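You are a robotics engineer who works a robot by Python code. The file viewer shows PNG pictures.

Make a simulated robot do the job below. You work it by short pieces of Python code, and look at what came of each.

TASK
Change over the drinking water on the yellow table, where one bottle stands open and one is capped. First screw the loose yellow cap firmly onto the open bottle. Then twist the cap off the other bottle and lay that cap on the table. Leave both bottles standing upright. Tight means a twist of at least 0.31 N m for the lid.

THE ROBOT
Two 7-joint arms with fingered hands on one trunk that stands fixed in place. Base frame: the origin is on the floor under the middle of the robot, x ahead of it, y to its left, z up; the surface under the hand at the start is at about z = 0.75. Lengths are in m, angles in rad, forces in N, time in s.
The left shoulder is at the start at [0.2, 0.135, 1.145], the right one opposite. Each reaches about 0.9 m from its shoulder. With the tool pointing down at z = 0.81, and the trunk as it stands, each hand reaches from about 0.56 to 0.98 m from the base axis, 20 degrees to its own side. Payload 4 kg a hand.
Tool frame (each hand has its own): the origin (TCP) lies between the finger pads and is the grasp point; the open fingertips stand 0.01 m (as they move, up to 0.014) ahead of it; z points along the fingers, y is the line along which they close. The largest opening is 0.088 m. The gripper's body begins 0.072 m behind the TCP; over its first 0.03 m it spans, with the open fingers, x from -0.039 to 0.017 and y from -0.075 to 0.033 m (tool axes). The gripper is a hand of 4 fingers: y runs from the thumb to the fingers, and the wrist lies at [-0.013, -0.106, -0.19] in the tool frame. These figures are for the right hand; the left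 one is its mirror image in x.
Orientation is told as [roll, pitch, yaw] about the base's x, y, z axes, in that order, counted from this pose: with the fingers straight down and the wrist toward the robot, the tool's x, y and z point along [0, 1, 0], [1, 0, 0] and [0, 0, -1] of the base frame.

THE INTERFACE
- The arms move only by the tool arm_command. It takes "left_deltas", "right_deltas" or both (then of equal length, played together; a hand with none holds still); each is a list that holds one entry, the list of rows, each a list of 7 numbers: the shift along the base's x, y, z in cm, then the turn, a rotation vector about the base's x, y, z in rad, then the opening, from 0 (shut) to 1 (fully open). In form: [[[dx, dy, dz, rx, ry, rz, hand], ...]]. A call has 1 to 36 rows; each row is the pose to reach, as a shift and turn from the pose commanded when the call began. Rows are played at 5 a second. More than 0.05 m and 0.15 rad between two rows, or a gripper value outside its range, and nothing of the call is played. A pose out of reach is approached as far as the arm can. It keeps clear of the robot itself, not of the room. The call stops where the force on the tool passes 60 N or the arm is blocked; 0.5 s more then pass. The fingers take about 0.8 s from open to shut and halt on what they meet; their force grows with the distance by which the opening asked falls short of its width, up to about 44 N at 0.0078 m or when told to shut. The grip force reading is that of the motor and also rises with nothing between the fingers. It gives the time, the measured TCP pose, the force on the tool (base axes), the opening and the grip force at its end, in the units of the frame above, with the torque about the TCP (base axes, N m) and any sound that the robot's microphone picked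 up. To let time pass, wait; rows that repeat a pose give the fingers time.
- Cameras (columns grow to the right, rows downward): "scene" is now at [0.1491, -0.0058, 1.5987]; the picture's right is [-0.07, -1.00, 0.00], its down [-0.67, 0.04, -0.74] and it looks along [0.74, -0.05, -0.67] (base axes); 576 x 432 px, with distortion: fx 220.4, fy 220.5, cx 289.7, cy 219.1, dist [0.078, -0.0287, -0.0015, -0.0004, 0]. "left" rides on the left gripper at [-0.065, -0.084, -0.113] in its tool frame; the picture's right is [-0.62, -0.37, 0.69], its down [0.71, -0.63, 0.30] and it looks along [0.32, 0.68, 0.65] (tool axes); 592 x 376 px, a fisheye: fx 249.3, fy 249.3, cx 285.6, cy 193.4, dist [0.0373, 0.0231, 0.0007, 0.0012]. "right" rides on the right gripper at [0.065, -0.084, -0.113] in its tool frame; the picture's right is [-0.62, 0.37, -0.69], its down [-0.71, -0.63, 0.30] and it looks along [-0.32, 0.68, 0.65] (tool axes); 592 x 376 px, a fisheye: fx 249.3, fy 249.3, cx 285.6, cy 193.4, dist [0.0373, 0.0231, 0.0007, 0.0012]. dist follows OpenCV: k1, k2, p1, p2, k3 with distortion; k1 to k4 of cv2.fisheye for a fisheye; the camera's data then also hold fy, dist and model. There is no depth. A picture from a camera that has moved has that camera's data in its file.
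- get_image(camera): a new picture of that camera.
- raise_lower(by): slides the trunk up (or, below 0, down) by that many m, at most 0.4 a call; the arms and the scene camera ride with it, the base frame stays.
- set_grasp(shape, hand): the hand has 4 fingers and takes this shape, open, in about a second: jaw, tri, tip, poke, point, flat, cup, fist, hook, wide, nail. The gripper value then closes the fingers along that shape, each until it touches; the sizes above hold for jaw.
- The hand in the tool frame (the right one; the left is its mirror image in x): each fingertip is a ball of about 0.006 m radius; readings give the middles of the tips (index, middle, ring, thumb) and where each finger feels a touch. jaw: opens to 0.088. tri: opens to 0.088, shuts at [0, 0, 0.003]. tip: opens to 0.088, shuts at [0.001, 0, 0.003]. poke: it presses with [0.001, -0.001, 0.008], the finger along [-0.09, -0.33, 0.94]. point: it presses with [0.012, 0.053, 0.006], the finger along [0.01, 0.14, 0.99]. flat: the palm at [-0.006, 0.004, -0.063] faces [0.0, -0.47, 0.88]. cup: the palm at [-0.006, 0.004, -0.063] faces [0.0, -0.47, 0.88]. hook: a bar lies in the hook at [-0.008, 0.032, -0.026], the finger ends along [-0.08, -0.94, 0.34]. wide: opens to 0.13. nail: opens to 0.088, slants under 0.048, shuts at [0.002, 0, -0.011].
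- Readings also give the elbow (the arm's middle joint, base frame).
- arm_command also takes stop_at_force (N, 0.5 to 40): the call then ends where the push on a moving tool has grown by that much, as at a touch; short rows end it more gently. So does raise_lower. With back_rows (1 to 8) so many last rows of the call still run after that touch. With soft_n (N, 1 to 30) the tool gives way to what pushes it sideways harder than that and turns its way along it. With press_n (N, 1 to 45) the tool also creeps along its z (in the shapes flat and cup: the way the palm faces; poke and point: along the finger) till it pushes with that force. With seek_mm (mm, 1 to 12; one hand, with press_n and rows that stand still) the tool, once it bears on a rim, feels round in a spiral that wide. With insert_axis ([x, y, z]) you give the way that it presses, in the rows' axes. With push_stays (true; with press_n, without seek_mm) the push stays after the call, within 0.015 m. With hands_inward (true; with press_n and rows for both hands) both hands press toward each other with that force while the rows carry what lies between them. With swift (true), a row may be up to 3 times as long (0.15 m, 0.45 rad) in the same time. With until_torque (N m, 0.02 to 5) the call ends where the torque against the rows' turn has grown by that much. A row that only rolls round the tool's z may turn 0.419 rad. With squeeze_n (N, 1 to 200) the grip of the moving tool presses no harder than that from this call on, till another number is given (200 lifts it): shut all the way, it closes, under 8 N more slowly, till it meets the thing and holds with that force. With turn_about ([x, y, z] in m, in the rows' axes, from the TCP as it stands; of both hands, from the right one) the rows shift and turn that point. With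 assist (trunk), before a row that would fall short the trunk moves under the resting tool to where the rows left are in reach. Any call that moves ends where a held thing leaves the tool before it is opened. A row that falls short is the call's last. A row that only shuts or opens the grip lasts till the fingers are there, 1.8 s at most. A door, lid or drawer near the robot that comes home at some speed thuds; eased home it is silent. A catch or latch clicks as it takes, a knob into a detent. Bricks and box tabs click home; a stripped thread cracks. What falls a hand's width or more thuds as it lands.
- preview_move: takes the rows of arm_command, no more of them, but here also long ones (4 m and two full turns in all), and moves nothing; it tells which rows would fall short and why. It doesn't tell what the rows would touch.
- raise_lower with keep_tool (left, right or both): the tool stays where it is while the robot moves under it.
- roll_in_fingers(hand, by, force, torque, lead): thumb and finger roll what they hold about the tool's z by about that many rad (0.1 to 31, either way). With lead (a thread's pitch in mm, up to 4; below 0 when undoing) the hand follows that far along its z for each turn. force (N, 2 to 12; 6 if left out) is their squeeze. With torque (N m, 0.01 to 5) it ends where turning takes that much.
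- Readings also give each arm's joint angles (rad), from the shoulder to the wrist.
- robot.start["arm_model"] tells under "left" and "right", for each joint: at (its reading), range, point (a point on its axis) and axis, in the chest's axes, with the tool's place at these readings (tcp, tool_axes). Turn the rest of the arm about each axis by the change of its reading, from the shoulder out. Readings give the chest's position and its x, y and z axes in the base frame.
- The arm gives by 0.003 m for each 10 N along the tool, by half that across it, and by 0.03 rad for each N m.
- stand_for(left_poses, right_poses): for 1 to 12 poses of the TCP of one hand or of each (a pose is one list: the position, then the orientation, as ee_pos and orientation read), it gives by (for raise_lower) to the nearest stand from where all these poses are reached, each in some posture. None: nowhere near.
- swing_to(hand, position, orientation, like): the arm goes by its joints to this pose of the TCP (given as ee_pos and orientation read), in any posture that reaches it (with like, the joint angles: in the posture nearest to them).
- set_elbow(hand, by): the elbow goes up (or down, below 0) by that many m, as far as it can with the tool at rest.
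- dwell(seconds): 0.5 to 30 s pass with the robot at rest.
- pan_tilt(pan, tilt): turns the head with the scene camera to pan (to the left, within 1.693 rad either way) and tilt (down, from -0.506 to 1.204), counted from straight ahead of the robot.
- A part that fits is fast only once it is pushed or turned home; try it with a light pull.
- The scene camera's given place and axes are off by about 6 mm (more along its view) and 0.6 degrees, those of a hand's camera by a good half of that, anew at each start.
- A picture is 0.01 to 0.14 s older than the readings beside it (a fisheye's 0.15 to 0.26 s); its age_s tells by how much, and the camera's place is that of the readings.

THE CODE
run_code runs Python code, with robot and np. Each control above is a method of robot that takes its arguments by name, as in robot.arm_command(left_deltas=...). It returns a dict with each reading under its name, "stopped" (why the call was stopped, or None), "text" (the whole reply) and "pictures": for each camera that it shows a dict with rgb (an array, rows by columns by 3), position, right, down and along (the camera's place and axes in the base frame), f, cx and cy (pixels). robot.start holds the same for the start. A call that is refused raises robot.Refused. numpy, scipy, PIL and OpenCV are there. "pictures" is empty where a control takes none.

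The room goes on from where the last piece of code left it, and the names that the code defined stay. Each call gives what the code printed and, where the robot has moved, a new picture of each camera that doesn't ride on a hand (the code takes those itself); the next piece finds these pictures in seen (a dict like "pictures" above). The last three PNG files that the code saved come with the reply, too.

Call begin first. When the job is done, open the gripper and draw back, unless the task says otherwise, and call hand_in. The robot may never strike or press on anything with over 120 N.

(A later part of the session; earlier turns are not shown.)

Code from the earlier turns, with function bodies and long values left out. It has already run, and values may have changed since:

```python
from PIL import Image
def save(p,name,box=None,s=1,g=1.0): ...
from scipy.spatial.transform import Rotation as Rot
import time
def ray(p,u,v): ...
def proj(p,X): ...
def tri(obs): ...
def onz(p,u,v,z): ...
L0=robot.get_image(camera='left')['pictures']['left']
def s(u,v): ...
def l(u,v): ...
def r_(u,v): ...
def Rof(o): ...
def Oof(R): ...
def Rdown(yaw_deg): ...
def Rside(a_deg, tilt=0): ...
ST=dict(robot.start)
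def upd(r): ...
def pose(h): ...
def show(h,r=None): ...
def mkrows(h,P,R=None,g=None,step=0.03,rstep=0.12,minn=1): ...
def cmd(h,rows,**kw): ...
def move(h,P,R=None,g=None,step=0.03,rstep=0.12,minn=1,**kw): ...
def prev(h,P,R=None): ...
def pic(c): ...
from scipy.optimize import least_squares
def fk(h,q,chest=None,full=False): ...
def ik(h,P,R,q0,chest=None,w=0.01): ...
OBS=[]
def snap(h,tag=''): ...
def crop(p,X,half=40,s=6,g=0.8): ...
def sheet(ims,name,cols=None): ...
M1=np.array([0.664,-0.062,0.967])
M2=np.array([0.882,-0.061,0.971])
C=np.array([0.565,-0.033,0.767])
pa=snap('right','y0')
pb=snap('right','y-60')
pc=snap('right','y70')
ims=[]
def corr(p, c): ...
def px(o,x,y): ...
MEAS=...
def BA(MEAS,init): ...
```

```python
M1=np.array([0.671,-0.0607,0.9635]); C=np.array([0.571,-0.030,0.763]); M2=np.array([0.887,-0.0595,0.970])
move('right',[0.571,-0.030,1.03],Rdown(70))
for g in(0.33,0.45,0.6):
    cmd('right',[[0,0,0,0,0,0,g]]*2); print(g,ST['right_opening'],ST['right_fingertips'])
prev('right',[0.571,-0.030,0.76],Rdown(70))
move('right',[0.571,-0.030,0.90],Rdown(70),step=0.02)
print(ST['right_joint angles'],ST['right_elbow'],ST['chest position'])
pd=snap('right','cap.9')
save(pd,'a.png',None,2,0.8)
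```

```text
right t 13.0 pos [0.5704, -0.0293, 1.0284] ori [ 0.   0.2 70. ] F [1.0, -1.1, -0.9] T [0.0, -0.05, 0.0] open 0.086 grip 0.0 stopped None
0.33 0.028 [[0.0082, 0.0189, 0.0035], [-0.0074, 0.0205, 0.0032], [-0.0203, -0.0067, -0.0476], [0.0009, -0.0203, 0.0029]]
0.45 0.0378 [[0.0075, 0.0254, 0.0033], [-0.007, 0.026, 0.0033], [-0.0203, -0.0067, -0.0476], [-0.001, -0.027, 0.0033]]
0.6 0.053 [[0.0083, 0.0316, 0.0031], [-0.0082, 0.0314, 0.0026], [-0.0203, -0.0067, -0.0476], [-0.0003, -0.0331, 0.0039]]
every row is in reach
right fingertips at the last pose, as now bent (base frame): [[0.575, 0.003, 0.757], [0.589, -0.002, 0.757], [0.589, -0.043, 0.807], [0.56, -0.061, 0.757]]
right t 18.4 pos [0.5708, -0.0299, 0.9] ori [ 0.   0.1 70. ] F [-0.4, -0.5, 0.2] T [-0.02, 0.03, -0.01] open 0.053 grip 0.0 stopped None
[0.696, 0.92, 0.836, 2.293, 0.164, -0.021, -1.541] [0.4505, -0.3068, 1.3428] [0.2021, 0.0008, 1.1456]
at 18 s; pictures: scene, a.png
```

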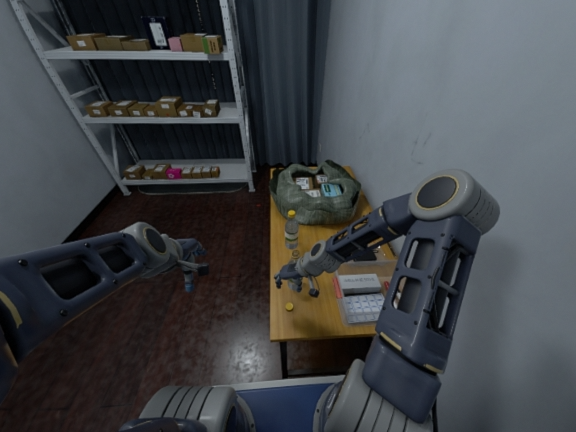

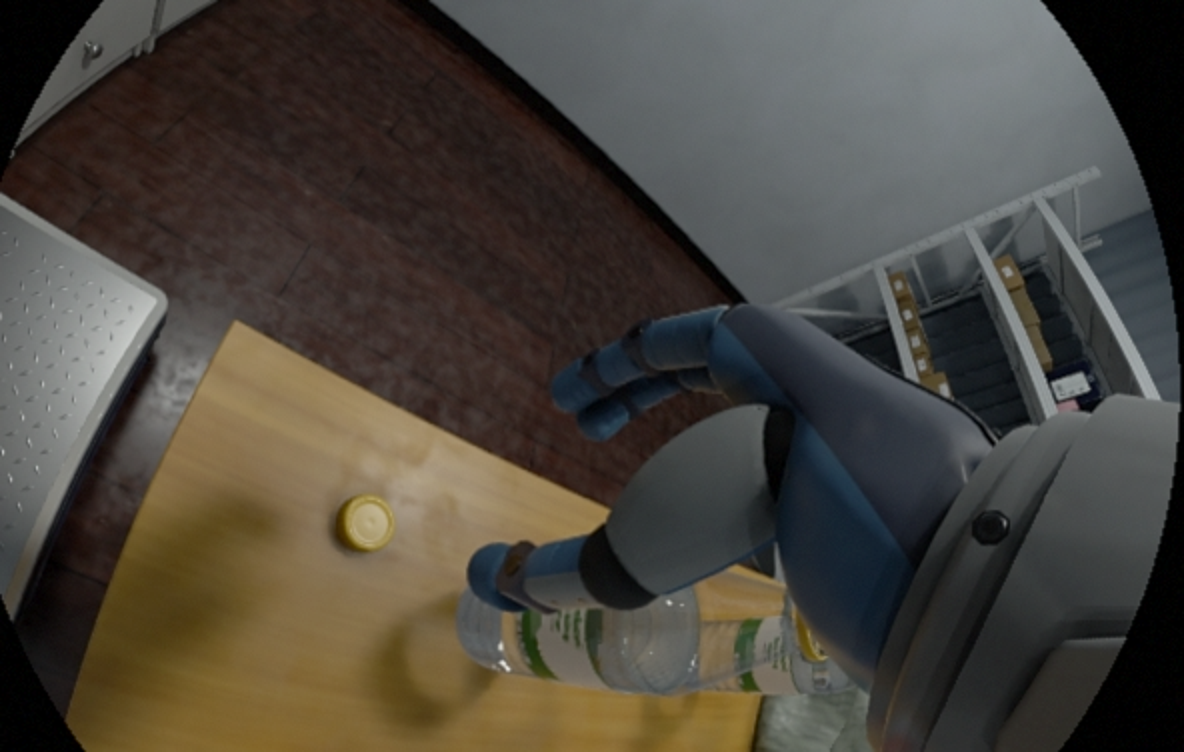

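```python
move('right',[0.571,-0.030,0.795],Rdown(70),step=0.015)
pe=snap('right','cap.795')
ims=[]
for p in(pd,pe):
    im,o=crop(p,C,45,7); ims.append(im); print(o,proj(p,C))
sheet(ims,'b.png')
save(pe,'a.png',None,2,0.8)
```

```text
right t 20.3 pos [0.571, -0.0296, 0.7953] ori [ 0.1 -0.2 70. ] F [-0.2, 0.2, -1.1] T [-0.04, -0.03, -0.01] open 0.053 grip 0.1 stopped None
(142, 214, 7) [[186.974875   258.83629258]]
(198, 198, 7) [[243.43876368 242.8998233 ]]
at 20 s; pictures: scene, b.png, a.png
```

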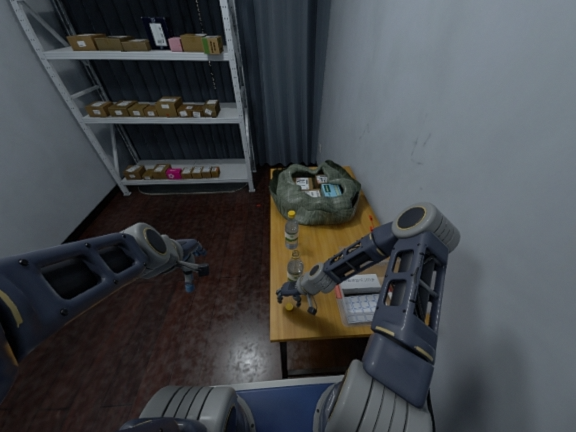

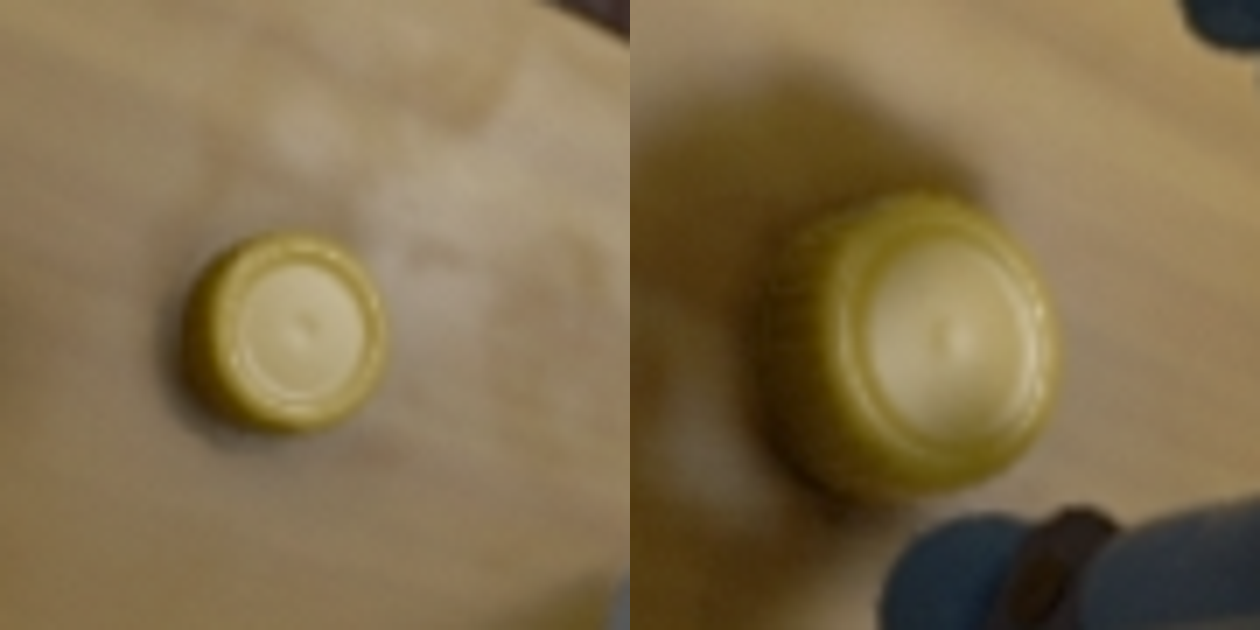

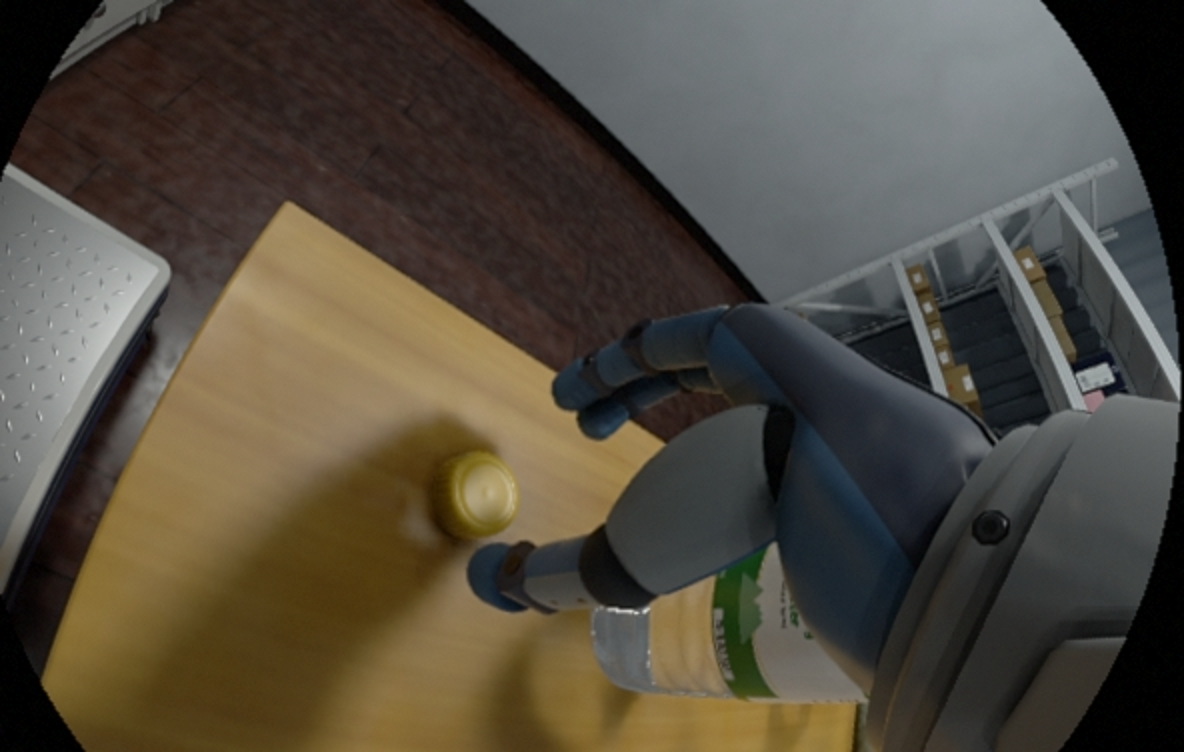

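```python
MEAS+=[('C',pd,px((142,214,7),302,328)),('C',pe,px((198,198,7),316,338)),
('K',pd,px((0,0,2),235,321)),('K',pe,px((0,0,2),288,202)),('K',pa,px((0,0,2),20,640))]
CC,X=BA(MEAS,dict(M1=M1,C=C,M2=M2,K=np.array([.46,.043,.75])))
from PIL import ImageDraw
def circ(c,r,R=np.eye(3),n=48):
    t=np.linspace(0,2*np.pi,n+1); return np.array(c)+(R@np.stack([r*np.cos(t),r*np.sin(t),0*t])).T
def over(p,Xc,curves,half=45,s=7,g=0.8):
    q=corr(p,CC[p['hand']]) if 'hand' in p else p
    im,o=crop(q,Xc,half,s,g); d=ImageDraw.Draw(im)
    for k,cv in enumerate(curves):
        uv=(proj(q,cv)-np.array(o[:2])+.5)*s
        d.line([tuple(x) for x in uv],fill=['red','cyan','lime','magenta','blue','white'][k%6],width=1)
    return im
c=X['C']
sheet([over(p,c,[circ(c-[0,0,.001],.015),circ(c-[0,0,0.013],.015)]) for p in(pd,pe)]+[over(p,X['M2'],[circ(X['M2']-[0,0,.001],.015),circ(X['M2']-[0,0,0.013],.015)],30,10) for p in(pb,pc)],'a.png',2)
```

```text
camR [-0.0114 -0.0286 -0.0094  0.0091 -0.0006  0.0094] camL [ 0.  0. -0.  0.  0. -0.]
res px [ 0.1 -0.8  0.6 -0.8 -1.2 -0.6  0.1 -1.4  1.8 -2.  -1.1 -2.1  1.8 -0.5
 -1.1  1.3  0.3  0.5  0.4 -0.5 -0.5  0.2  3.6  0.6 -0.   2.3 -4.8  3.8]
M1 [ 0.6701 -0.0616  0.974 ] [0.0003 0.0003 0.0033]
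C [ 0.5718 -0.0336  0.7726] [0.0004 0.0004 0.0032]
M2 [ 0.8726 -0.0596  0.9754] [0.0019 0.001  0.0033]
K [0.4717 0.0388 0.7507] [0.0009 0.001  0.0033]
at 20 s; pictures: a.png
```

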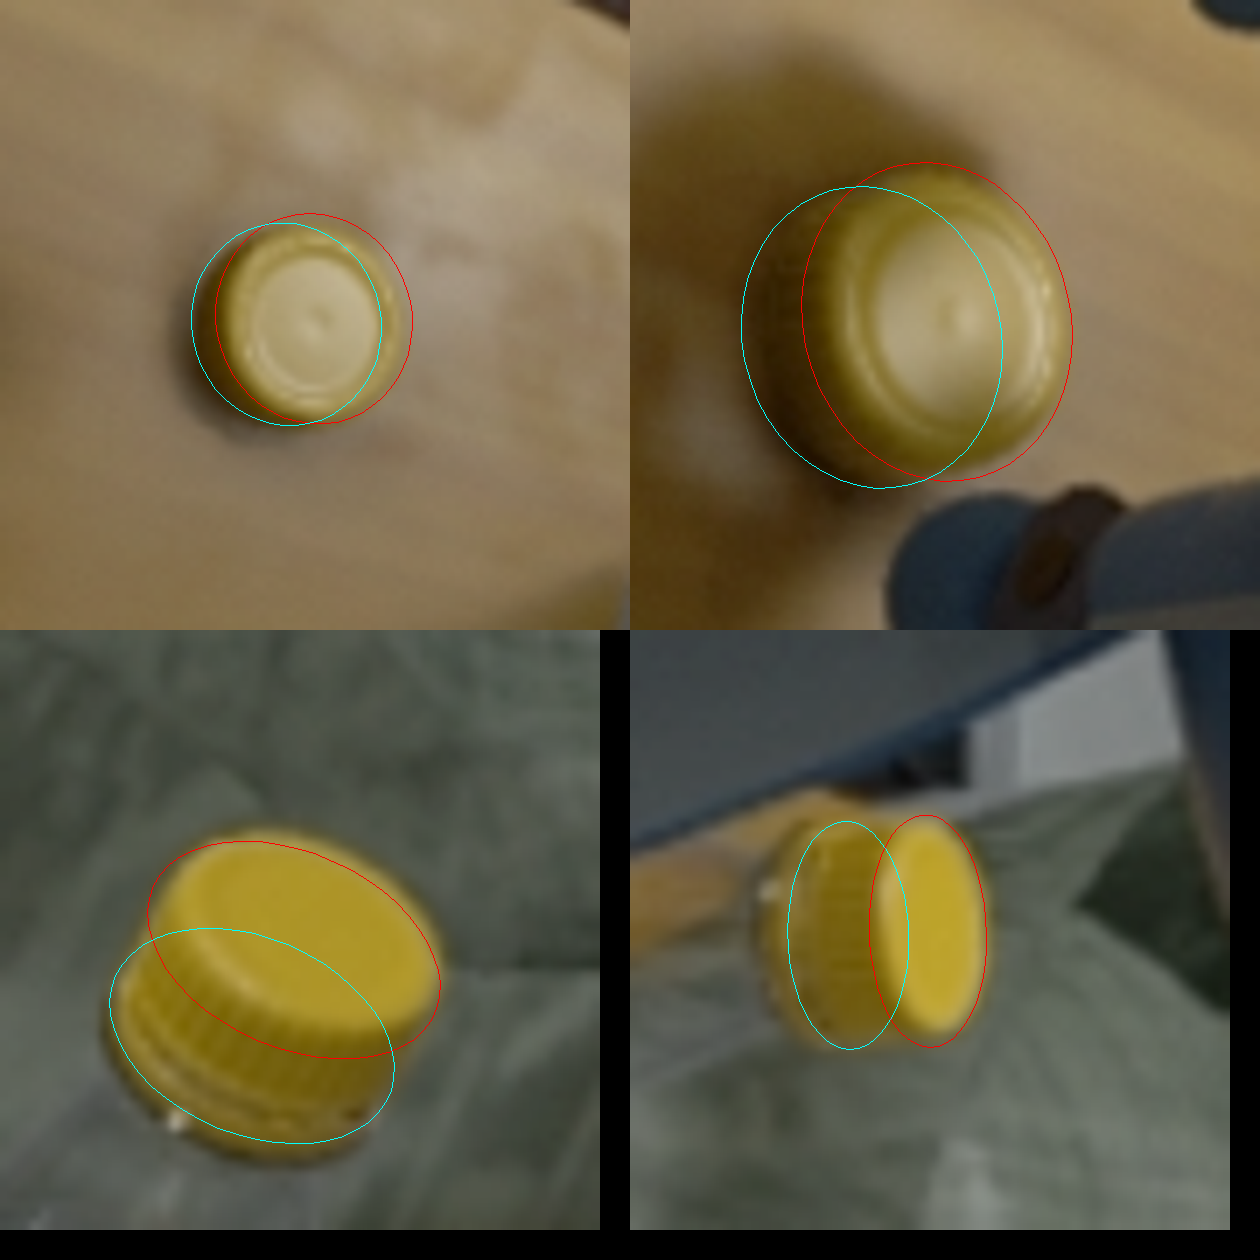

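```python
MEAS=MEAS[:-1]
CC,X=BA(MEAS,dict(M1=M1,C=C,M2=M2,K=np.array([.46,.043,.75])))
c=X['C']
sheet([over(p,c,[circ(c-[0,0,.001],.015),circ(c-[0,0,0.013],.015)]) for p in(pd,pe)]+[over(p,X['M2'],[circ(X['M2']-[0,0,.001],.015),circ(X['M2']-[0,0,0.013],.015)],30,10) for p in(pb,pc)],'a.png',2)
```

```text
camR [ 0.0028  0.0008 -0.0084  0.0007  0.0005  0.0003] camL [-0.  0. -0. -0.  0.  0.]
res px [ 0.1 -0.3 -0.   0.4 -0.   0.3 -0.3 -0.1  0.3 -0.7 -0.9  0.5  0.4  0.4
 -0.3  0.   0.2 -0.1  0.8 -0.1 -0.3 -0.4  0.2  0.1 -0.2 -0.1]
M1 [ 0.6709 -0.0608  0.9652] [0.0003 0.0003 0.0033]
C [ 0.5712 -0.0323  0.7644] [0.0005 0.0004 0.0032]
M2 [ 0.885  -0.0577  0.9721] [0.002  0.0011 0.0033]
K [0.4639 0.0357 0.7552] [0.001  0.0017 0.0037]
at 20 s; pictures: a.png
```

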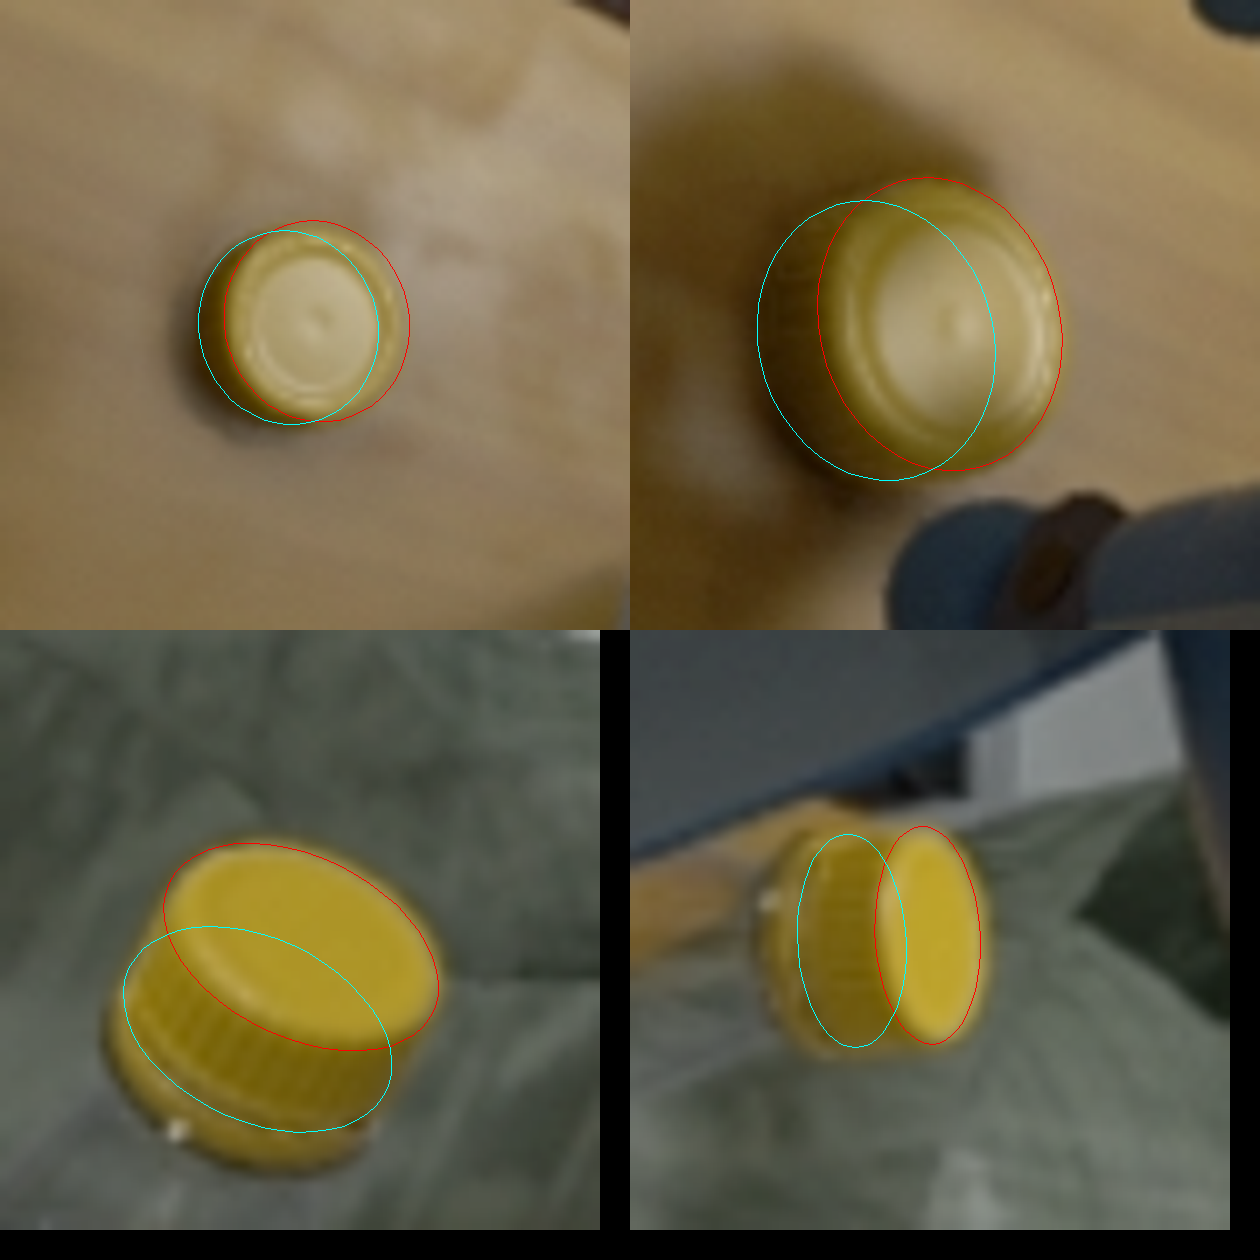

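```python
move('right',[0.5712,-0.0318,0.772],Rdown(70),step=0.01)
r=move('right',[0.5712,-0.0318,0.755],Rdown(70),step=0.002,stop_at_force=3)
print(r['text'])
p=snap('right'); save(p,'a.png',(150,130,380,340),4,0.8)
```

```text
right t 21.3 pos [0.5715, -0.0315, 0.7716] ori [-0.1 -0.2 70. ] F [0.7, -0.5, 0.3] T [0.02, 0.01, 0.01] open 0.053 grip 0.0 stopped None
right t 23.6 pos [0.5709, -0.0323, 0.7595] ori [ 0.1  0.3 70. ] F [0.0, 0.3, 0.8] T [0.01, -0.06, 0.0] open 0.0533 grip 0.1 stopped stopped in row 9 (right hand): the force on the tool changed by as much as was asked; the commanded pose now lies on the row's line, as far along as the tool got
clock: 23.6
left_ee_pos: [0.4921, 0.1991, 1.1416]
left_orientation: [0.0, 0.002, -0.001]
left_contact_force: [-0.5, -0.2, -0.9]
left_torque: [0.0, 0.02, -0.05]
left_opening: 0.0873
left_grasp_force: 0.0
left_shape: jaw
left_fingertips: [[-0.0043, 0.0493, 0.0023], [0.0085, 0.0494, 0.0031], [0.0226, 0.0494, 0.0006], [0.0, -0.0499, 0.0008]]
left_joint angles: [-0.094, -0.339, -0.393, 2.546, 0.211, 0.298, -0.499]
left_elbow: [0.1134, 0.1555, 1.4964]
right_ee_pos: [0.5709, -0.0323, 0.7595]
right_orientation: [0.001, 0.005, 1.221]
right_contact_force: [0.0, 0.3, 0.8]
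right_torque: [0.01, -0.06, 0.0]
right_opening: 0.0533
right_grasp_force: 0.1
right_shape: tri
right_fingertips: [[0.0083, 0.0316, 0.0031], [-0.0082, 0.0314, 0.0026], [-0.0203, -0.0067, -0.0476], [-0.0003, -0.0331, 0.0039]]
right_touch: [-, [-0.0109, 0.0322, 0.0103], -, -]
right_joint angles: [0.634, 1.328, 0.674, 2.126, 0.054, -0.192, -1.7]
right_elbow: [0.4992, -0.3272, 1.2041]
right joints allow a turn about the tool's z of: [6.283, -3.316]
trunk travel left (down, up): [-0.602, 0.168]
chest position: [0.2011, 0.0, 1.1446]
chest axes: [[1.0, 0.0, -0.0013], [0.0, 1.0, 0.0001], [0.0013, -0.0001, 1.0]]
head pan, tilt: [-0.066, 0.737]
stopped in row 9 (right hand): the force on the tool changed by as much as was asked; the commanded pose now lies on the row's line, as far along as the tool got
at 24 s; pictures: scene, a.png
```

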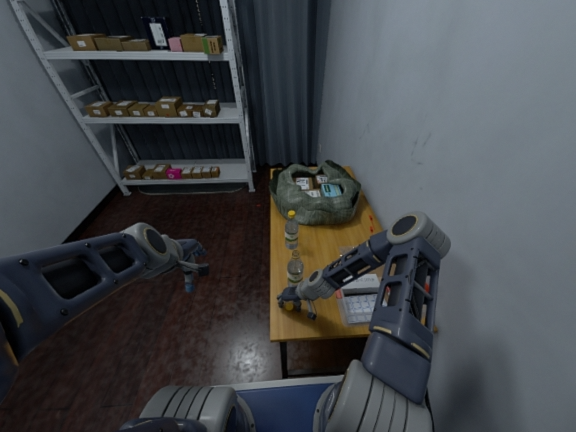

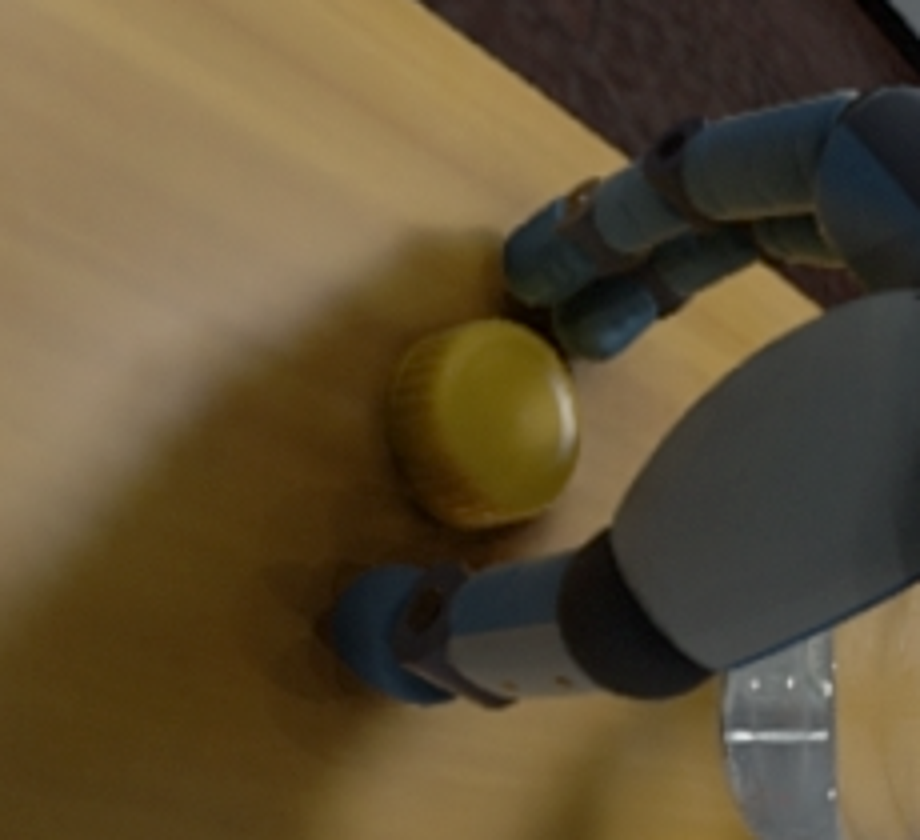

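```python
move('right',[0.5712,-0.0320,0.7608],Rdown(70))
cmd('right',[[0,0,0,0,0,0,0.45]]*2)
r=cmd('right',[[0,0,0,0,0,0,0.0]]*3,squeeze_n=12); show('right'); print(ST['right_fingertips'],r.get('right_touch'))
p=snap('right'); pg=p; save(p,'a.png',(150,130,380,340),4,0.8)
```

```text
right t 24.0 pos [0.5712, -0.0316, 0.7614] ori [ 0.2 -0.2 70. ] F [1.0, -0.2, -0.1] T [0.02, 0.0, -0.04] open 0.0534 grip 0.2 stopped None
right t 26.8 pos [0.5712, -0.0317, 0.7613] ori [ 0.2 -0.2 70. ] F [0.0, 0.0, -0.2] T [-0.01, -0.02, -0.02] open 0.0223 grip 8.5 stopped None
[[0.008, 0.0174, 0.0041], [-0.0077, 0.0167, 0.003], [-0.0209, -0.0064, -0.0504], [0.0, -0.0194, 0.0033]] [[0.0069, 0.0142, 0.0045], [-0.005, 0.0124, 0.0029], None, [-0.0011, -0.016, 0.0025]]
at 27 s; pictures: scene, a.png
```

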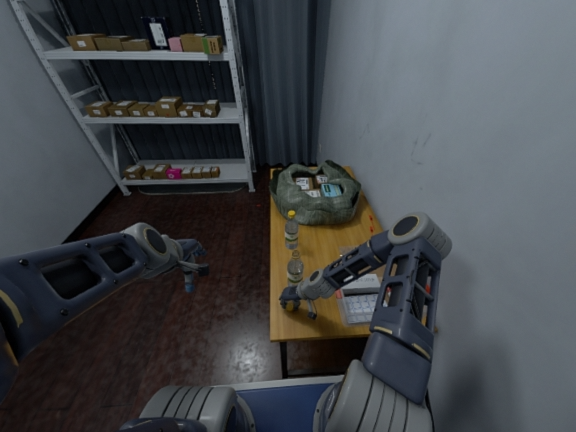

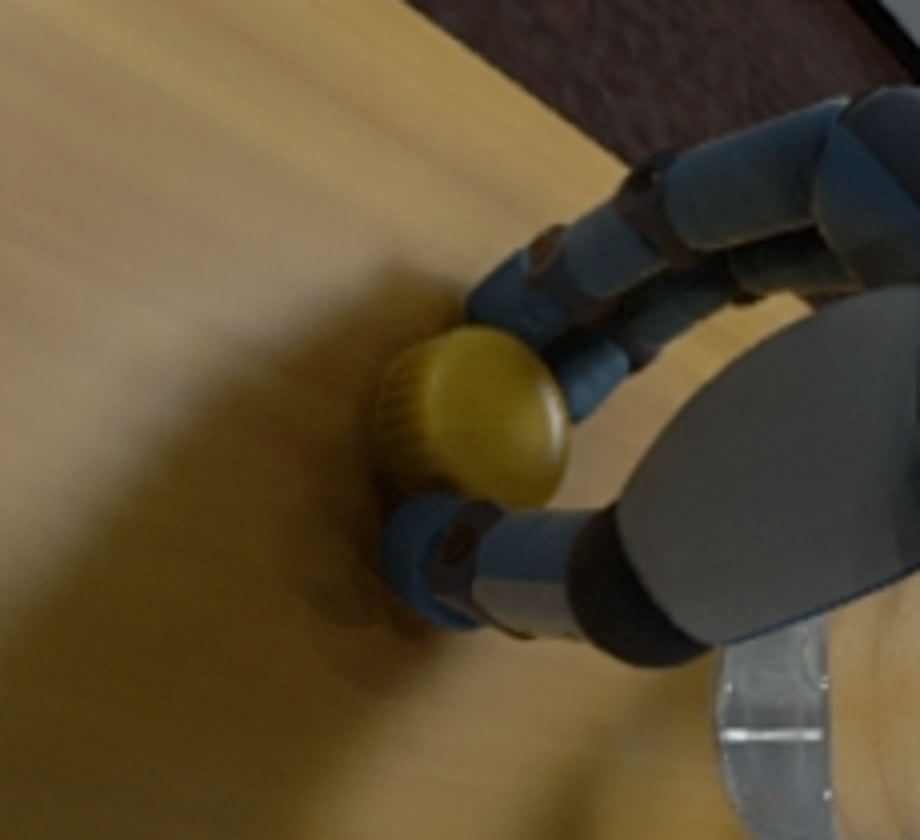

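```python
move('right',[0.5712,-0.0317,0.79],Rdown(70),step=0.006)
r=move('right',[0.5712,-0.0317,1.03],Rdown(70),step=0.025); print(ST['right_fingertips'],r.get('right_touch'))
p=snap('right')
def capcurves(p,ct=(0.0005,-0.0008,-0.0025),hh=0.0135):
    P,R=p['tcp'],p['R']; c=P+R@np.array(ct)
    return [circ(c+R@[0,0,.001],.015,R),circ(c+R@[0,0,hh],.015,R)]
sheet([over(q,q['tcp'],capcurves(q),50,6,0.7) for q in(pg,p)],'a.png')
```

```text
right t 28.2 pos [0.5721, -0.0328, 0.7908] ori [-0.5  0.1 70. ] F [-1.1, 0.5, -0.2] T [0.03, 0.0, 0.0] open 0.0218 grip 8.6 stopped None
right t 30.7 pos [0.5711, -0.0316, 1.0282] ori [ 0.2 -0.1 70. ] F [0.0, 0.3, -0.2] T [0.06, 0.0, -0.01] open 0.0225 grip 8.0 stopped None
[[0.008, 0.0174, 0.0041], [-0.0061, 0.0152, 0.0033], [-0.0211, -0.0037, -0.0554], [0.0009, -0.0206, 0.0029]] [[0.0079, 0.0141, 0.0042], [-0.0043, 0.0122, 0.0027], None, [0.0013, -0.0164, 0.0013]]
at 31 s; pictures: scene, a.png
```

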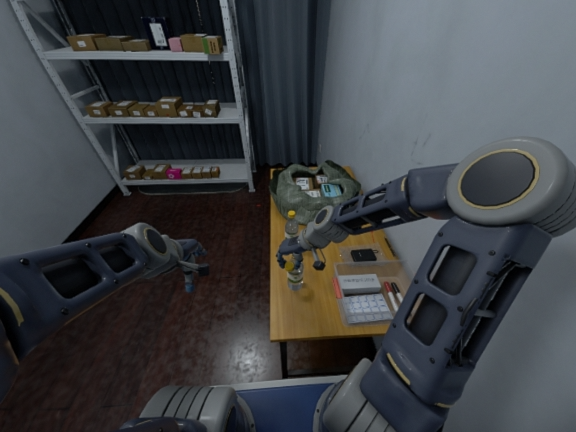

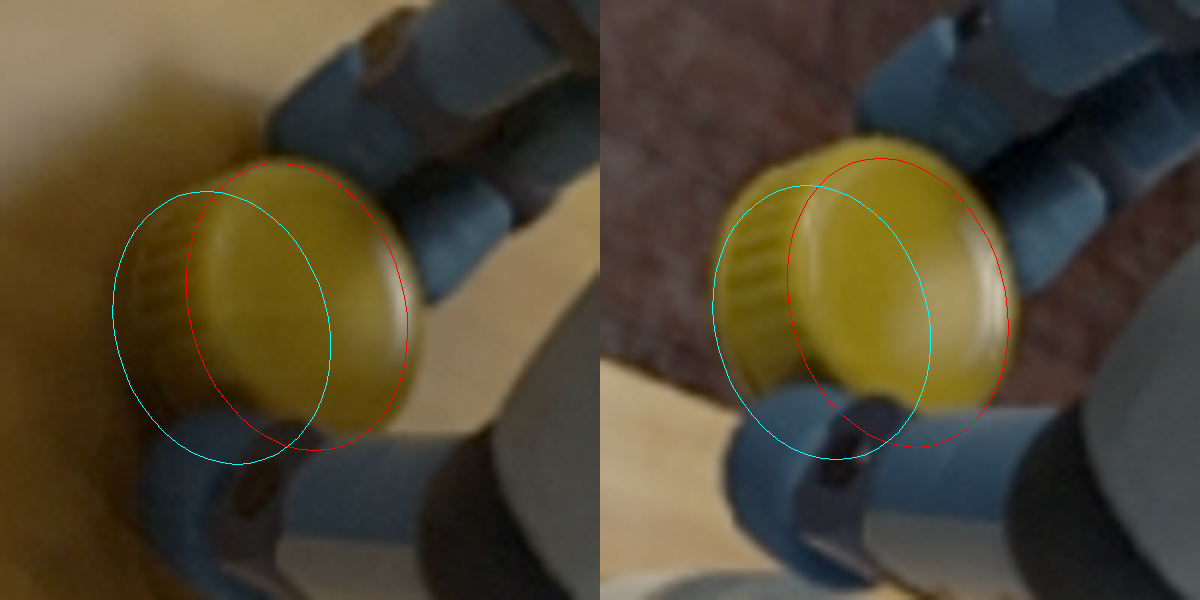

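```python
M1=np.array([0.671,-0.0608,0.965]); M2=np.array([0.885,-0.058,0.972])
def bcurves(M,r=0.032): return [circ([M[0],M[1],z],r) for z in(0.75,0.78,0.81,0.84,0.87,0.90)]
ims=[over(pe,[M1[0],M1[1],0.81],bcurves(M1),110,3),over(pa,[M2[0],M2[1],0.86],bcurves(M2),66,5),over(pb,[M2[0],M2[1],0.86],bcurves(M2),66,5),over(L0,[M1[0],M1[1],0.86],bcurves(M1),66,5)]
sheet(ims,'a.png',2)
for dz in(0,-0.05,-0.1):
    ch=np.array([0.2017,0.0009,1.1455+dz])
    for a in(-60,-75):
        for P in([0.671,-0.061,0.84],[0.885,-0.058,0.84]):
            for q0 in([0.56,1.52,0.74,2.23,-0.68,-1.4,0.67],[0.9,1.8,1.1,2.1,-0.9,-1.1,0.3]):
                q,e,m=ik('left',np.array(P),Rside(a),np.array(q0),ch)
                print(dz,a,P,q.round(2),round(e,3),round(m,2),fk('left',q,ch,True)[2][3].round(2))
```

```text
0 -60 [0.671, -0.061, 0.84] [ 0.49  1.76  0.65  1.98 -0.77 -1.47  0.7 ] 0.0 0.3 [0.52 0.28 1.05]
0 -60 [0.671, -0.061, 0.84] [ 0.8   2.04  0.87  1.98 -0.93 -1.13  0.39] 0.0 0.02 [0.44 0.34 0.96]
0 -60 [0.885, -0.058, 0.84] [ 0.31  1.75  0.77  1.24 -0.76 -0.95  1.1 ] 0.0 0.31 [0.54 0.22 1.06]
0 -60 [0.885, -0.058, 0.84] [ 0.47  1.98  1.16  1.24 -0.98 -0.71  0.82] 0.0 0.08 [0.5  0.25 0.99]
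0 -75 [0.671, -0.061, 0.84] [ 0.5   1.66  0.57  1.92 -0.98 -1.26  0.92] 0.0 0.4 [0.52 0.29 1.08]
0 -75 [0.671, -0.061, 0.84] [ 0.83  1.94  0.85  1.92 -1.14 -0.85  0.66] 0.0 0.12 [0.44 0.36 0.99]
0 -75 [0.885, -0.058, 0.84] [ 0.24  1.7   0.58  1.08 -1.09 -0.91  1.57] 0.0 0.36 [0.55 0.2  1.07]
0 -75 [0.885, -0.058, 0.84] [ 0.38  1.83  0.9   1.08 -1.35 -0.71  1.47] 0.0 0.23 [0.53 0.24 1.03]
-0.05 -60 [0.671, -0.061, 0.84] [ 0.52  1.66  0.71  2.12 -0.69 -1.48  0.65] 0.0 0.4 [0.52 0.29 1.04]
-0.05 -60 [0.671, -0.061, 0.84] [ 0.82  1.98  0.94  2.12 -0.82 -1.14  0.29] 0.0 0.08 [0.44 0.35 0.93]
-0.05 -60 [0.885, -0.058, 0.84] [ 0.36  1.64  0.81  1.38 -0.68 -0.94  1.02] 0.0 0.42 [0.55 0.23 1.04]
-0.05 -60 [0.885, -0.058, 0.84] [ 0.53  1.92  1.21  1.38 -0.84 -0.69  0.66] 0.0 0.14 [0.51 0.27 0.96]
-0.05 -75 [0.671, -0.061, 0.84] [ 0.54  1.55  0.63  2.05 -0.92 -1.23  0.88] 0.0 0.51 [0.52 0.3  1.07]
-0.05 -75 [0.671, -0.061, 0.84] [ 0.87  1.87  0.92  2.05 -1.   -0.82  0.54] 0.0 0.19 [0.44 0.37 0.97]
-0.05 -75 [0.885, -0.058, 0.84] [ 0.31  1.59  0.65  1.23 -1.06 -0.86  1.49] 0.0 0.47 [0.55 0.22 1.06]
-0.05 -75 [0.885, -0.058, 0.84] [ 0.47  1.77  1.    1.23 -1.3  -0.61  1.34] 0.0 0.29 [0.53 0.27 1.01]
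-0.1 -60 [0.671, -0.061, 0.84] [ 0.54  1.55  0.78  2.23 -0.61 -1.47  0.62] 0.0 0.34 [0.52 0.3  1.03]
-0.1 -60 [0.671, -0.061, 0.84] [ 0.82  1.89  1.01  2.23 -0.69 -1.18  0.22] 0.0 0.17 [0.45 0.36 0.91]
-0.1 -60 [0.885, -0.058, 0.84] [ 0.39  1.54  0.86  1.49 -0.6  -0.92  0.95] 0.0 0.52 [0.54 0.25 1.03]
-0.1 -60 [0.885, -0.058, 0.84] [ 0.56  1.83  1.24  1.49 -0.68 -0.7   0.55] 0.0 0.23 [0.51 0.29 0.94]
-0.1 -75 [0.671, -0.061, 0.84] [ 0.58  1.45  0.7   2.16 -0.84 -1.2   0.85] 0.0 0.41 [0.52 0.31 1.06]
-0.1 -75 [0.671, -0.061, 0.84] [ 0.88  1.79  0.99  2.16 -0.85 -0.82  0.46] 0.0 0.27 [0.45 0.38 0.95]
-0.1 -75 [0.885, -0.058, 0.84] [ 0.36  1.49  0.72  1.35 -1.02 -0.81  1.43] 0.0 0.57 [0.55 0.24 1.05]
-0.1 -75 [0.885, -0.058, 0.84] [ 0.55  1.75  1.15  1.35 -1.23 -0.48  1.18] 0.0 0.31 [0.52 0.29 0.97]
at 31 s; pictures: a.png
```

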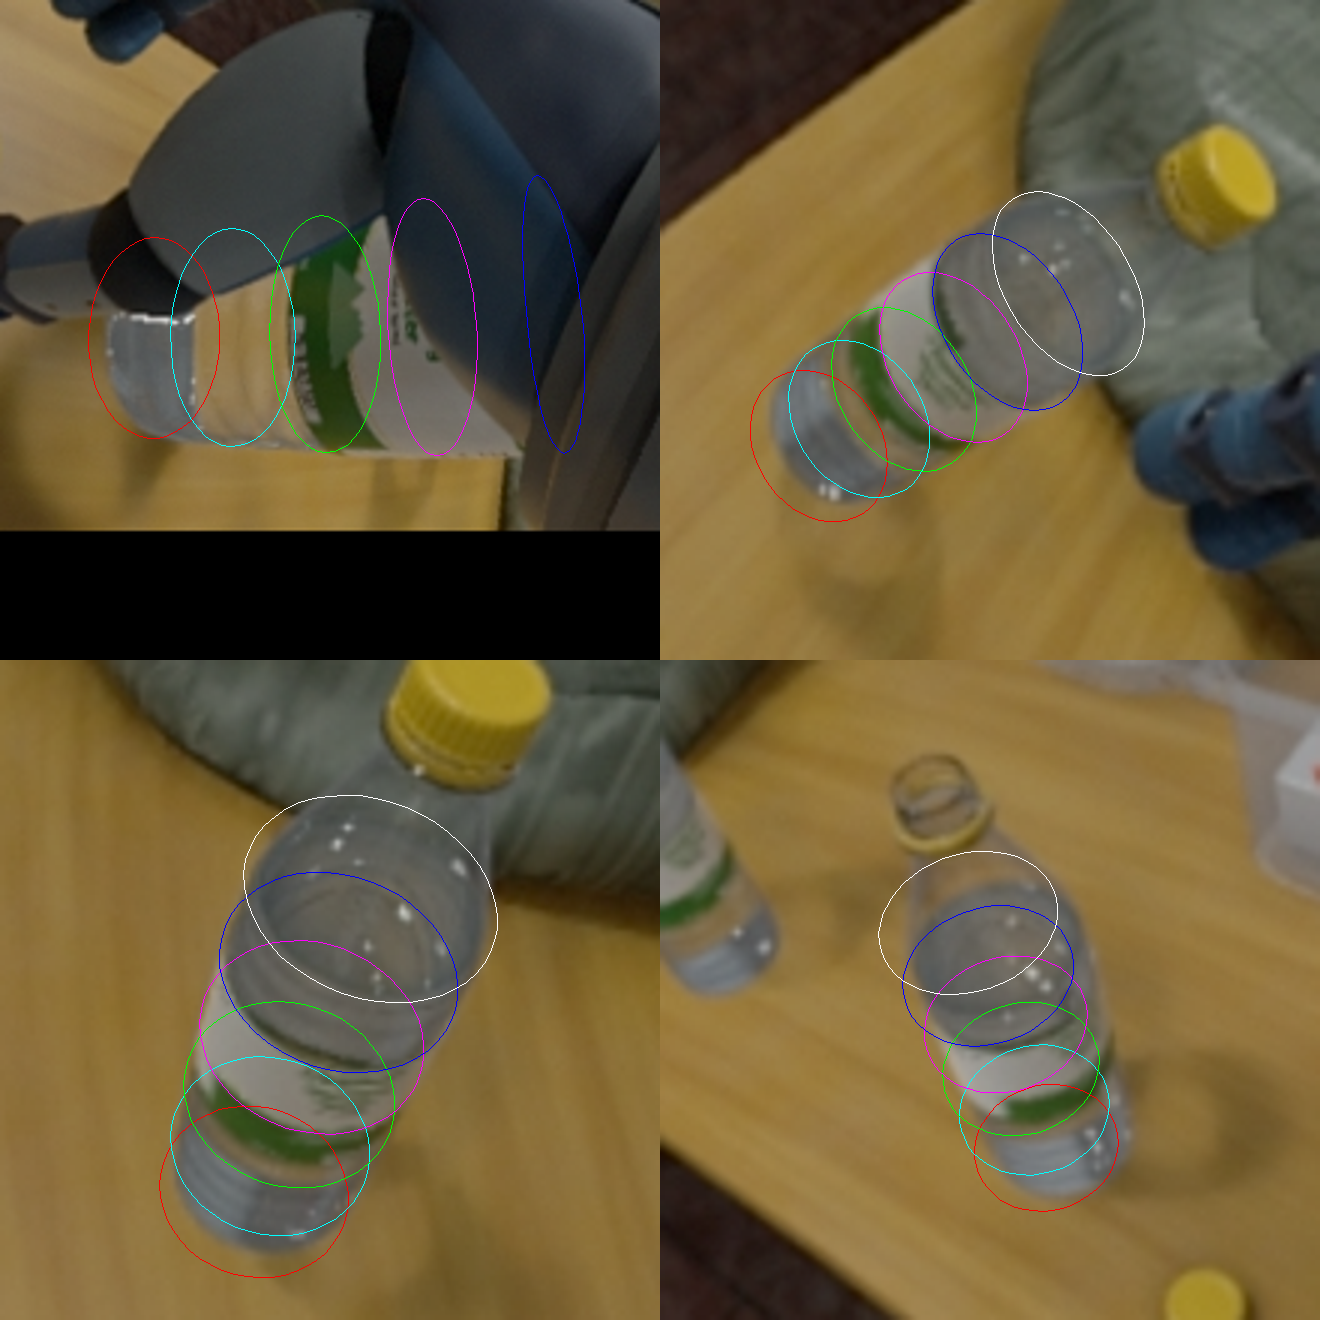

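```python
A1=-72; RL=Rside(A1)
Ppre=np.array([0.62,0.20,1.0])
q,e,m=ik('left',Ppre,RL,np.array([0.9,1.3,0.8,2.2,-0.9,-0.9,0.6])); print(q.round(2),e,m,fk('left',q,None,True)[2].round(2))
try:
    r=upd(robot.swing_to(hand='left',position=list(Ppre),orientation=list(Oof(RL)),like=list(q))); show('left'); print(ST['left_joint angles'],ST['left_elbow'])
except robot.Refused as ex: print(ex)
```

```text
[ 1.24  1.15  0.59  2.22 -1.49 -1.04  1.4 ] 0.00011286267890504894 0.3502019485989898 [[0.2  0.14 1.  ]
 [0.2  0.13 1.15]
 [0.23 0.23 1.19]
 [0.33 0.45 1.26]
 [0.39 0.44 1.17]
 [0.46 0.35 0.99]
 [0.52 0.31 0.99]]
left t 35.1 pos [0.6195, 0.2006, 0.9996] ori [-90.    0.3  18.1] F [-0.6, -1.2, 0.3] T [0.01, -0.02, -0.01] open 0.0879 grip 0.0 stopped None
[1.222, 1.141, 0.578, 2.222, -1.478, -1.056, 1.396] [0.337, 0.4466, 1.2704]
at 35 s; pictures: scene
```

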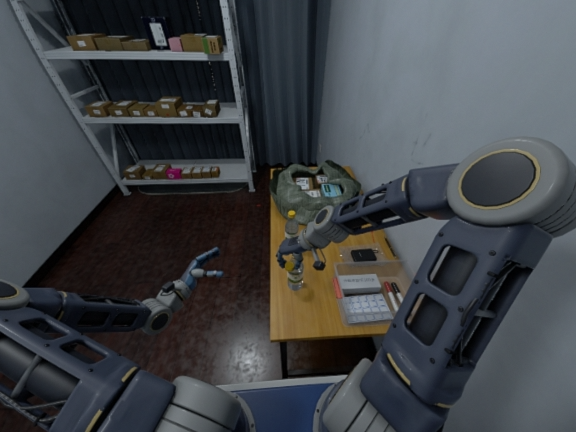

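```python
r=upd(robot.raise_lower(by=-0.07,keep_tool='right')); show('right'); show('left'); print(ST['chest position'])
B1=np.array([M1[0],M1[1],0.848])
Ppre=B1-RL[:,2]*0.11
prev('left',Ppre,RL); prev('left',B1+RL[:,2]*0.012,RL)
move('left',Ppre,RL,step=0.02); print(ST['left_joint angles'],ST['left_elbow'])
pl1=snap('left'); save(pl1,'a.png',None,2,0.8)
```

```text
right t 36.7 pos [0.5709, -0.0319, 1.0293] ori [ 0.1 -0.2 70. ] F [0.0, -0.1, 0.3] T [-0.01, 0.01, -0.02] open 0.0222 grip 8.6 stopped None
left t 36.7 pos [0.6209, 0.1995, 0.9292] ori [-90.    0.3  18.2] F [0.2, -0.1, 0.6] T [0.01, 0.0, 0.0] open 0.0879 grip 0.0 stopped None
[0.2014, -0.0002, 1.0773]
every row is in reach
left fingertips at the last pose, as now bent (base frame): [[0.683, 0.057, 0.854], [0.685, 0.057, 0.84], [0.684, 0.06, 0.826], [0.589, 0.028, 0.849]]
every row is in reach
left fingertips at the last pose, as now bent (base frame): [[0.721, -0.059, 0.854], [0.722, -0.059, 0.84], [0.722, -0.056, 0.826], [0.626, -0.088, 0.849]]
left t 38.9 pos [0.636, 0.0436, 0.8472] ori [-90.2  -0.1  18.1] F [0.2, -0.4, 0.3] T [0.0, 0.0, 0.01] open 0.0879 grip 0.1 stopped None
[0.92, 1.511, 0.632, 2.222, -1.121, -1.112, 0.857] [0.4342, 0.4088, 1.0682]
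at 39 s; pictures: scene, a.png
```

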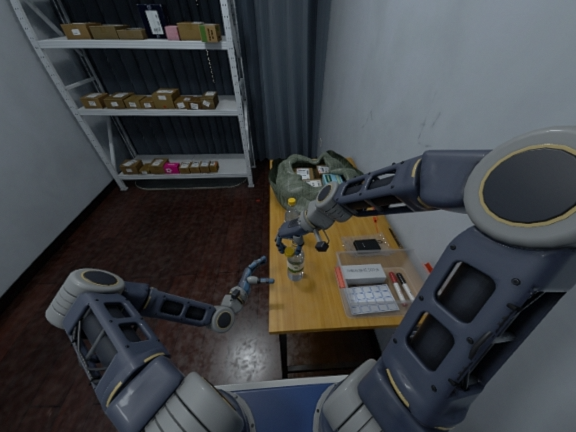

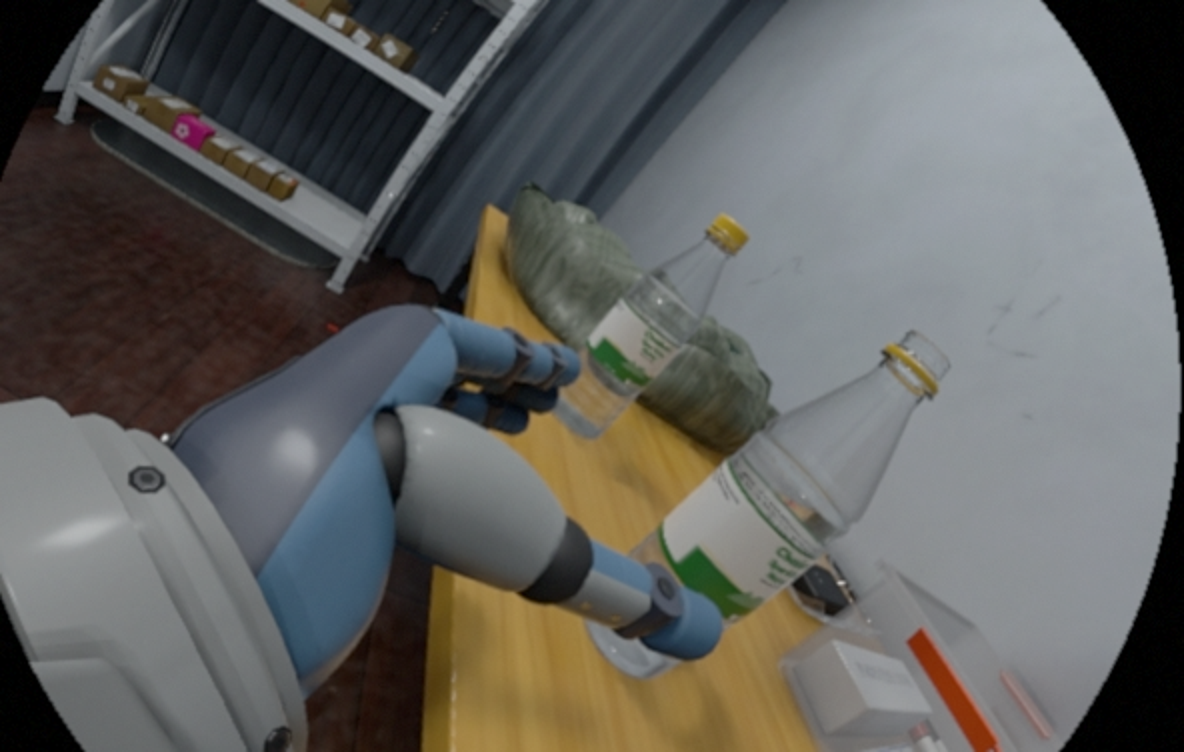

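```python
r=move('left',B1-RL[:,2]*0.03,RL,step=0.015); print(r.get('left_touch'))
r=move('left',B1+RL[:,2]*0.010,RL,step=0.005,stop_at_force=2); print(r.get('left_touch'))
pl2=snap('left'); save(pl2,'a.png',None,2,0.8)
sheet([over(p,M1,[circ(M1,0.0125),circ(M1-[0,0,0.015],0.015)],40,7) for p in(pl1,pl2)],'b.png')
```

```text
left t 40.5 pos [0.6617, -0.0336, 0.8492] ori [-89.8  -0.1  17.5] F [0.2, -0.1, 0.5] T [-0.04, -0.01, -0.01] open 0.0879 grip 0.0 stopped None
None
left t 42.5 pos [0.6737, -0.0695, 0.8481] ori [-89.7  -0.2  18. ] F [0.1, 0.3, -0.2] T [0.02, 0.03, -0.01] open 0.0879 grip 0.1 stopped None
None
at 43 s; pictures: scene, a.png, b.png
```

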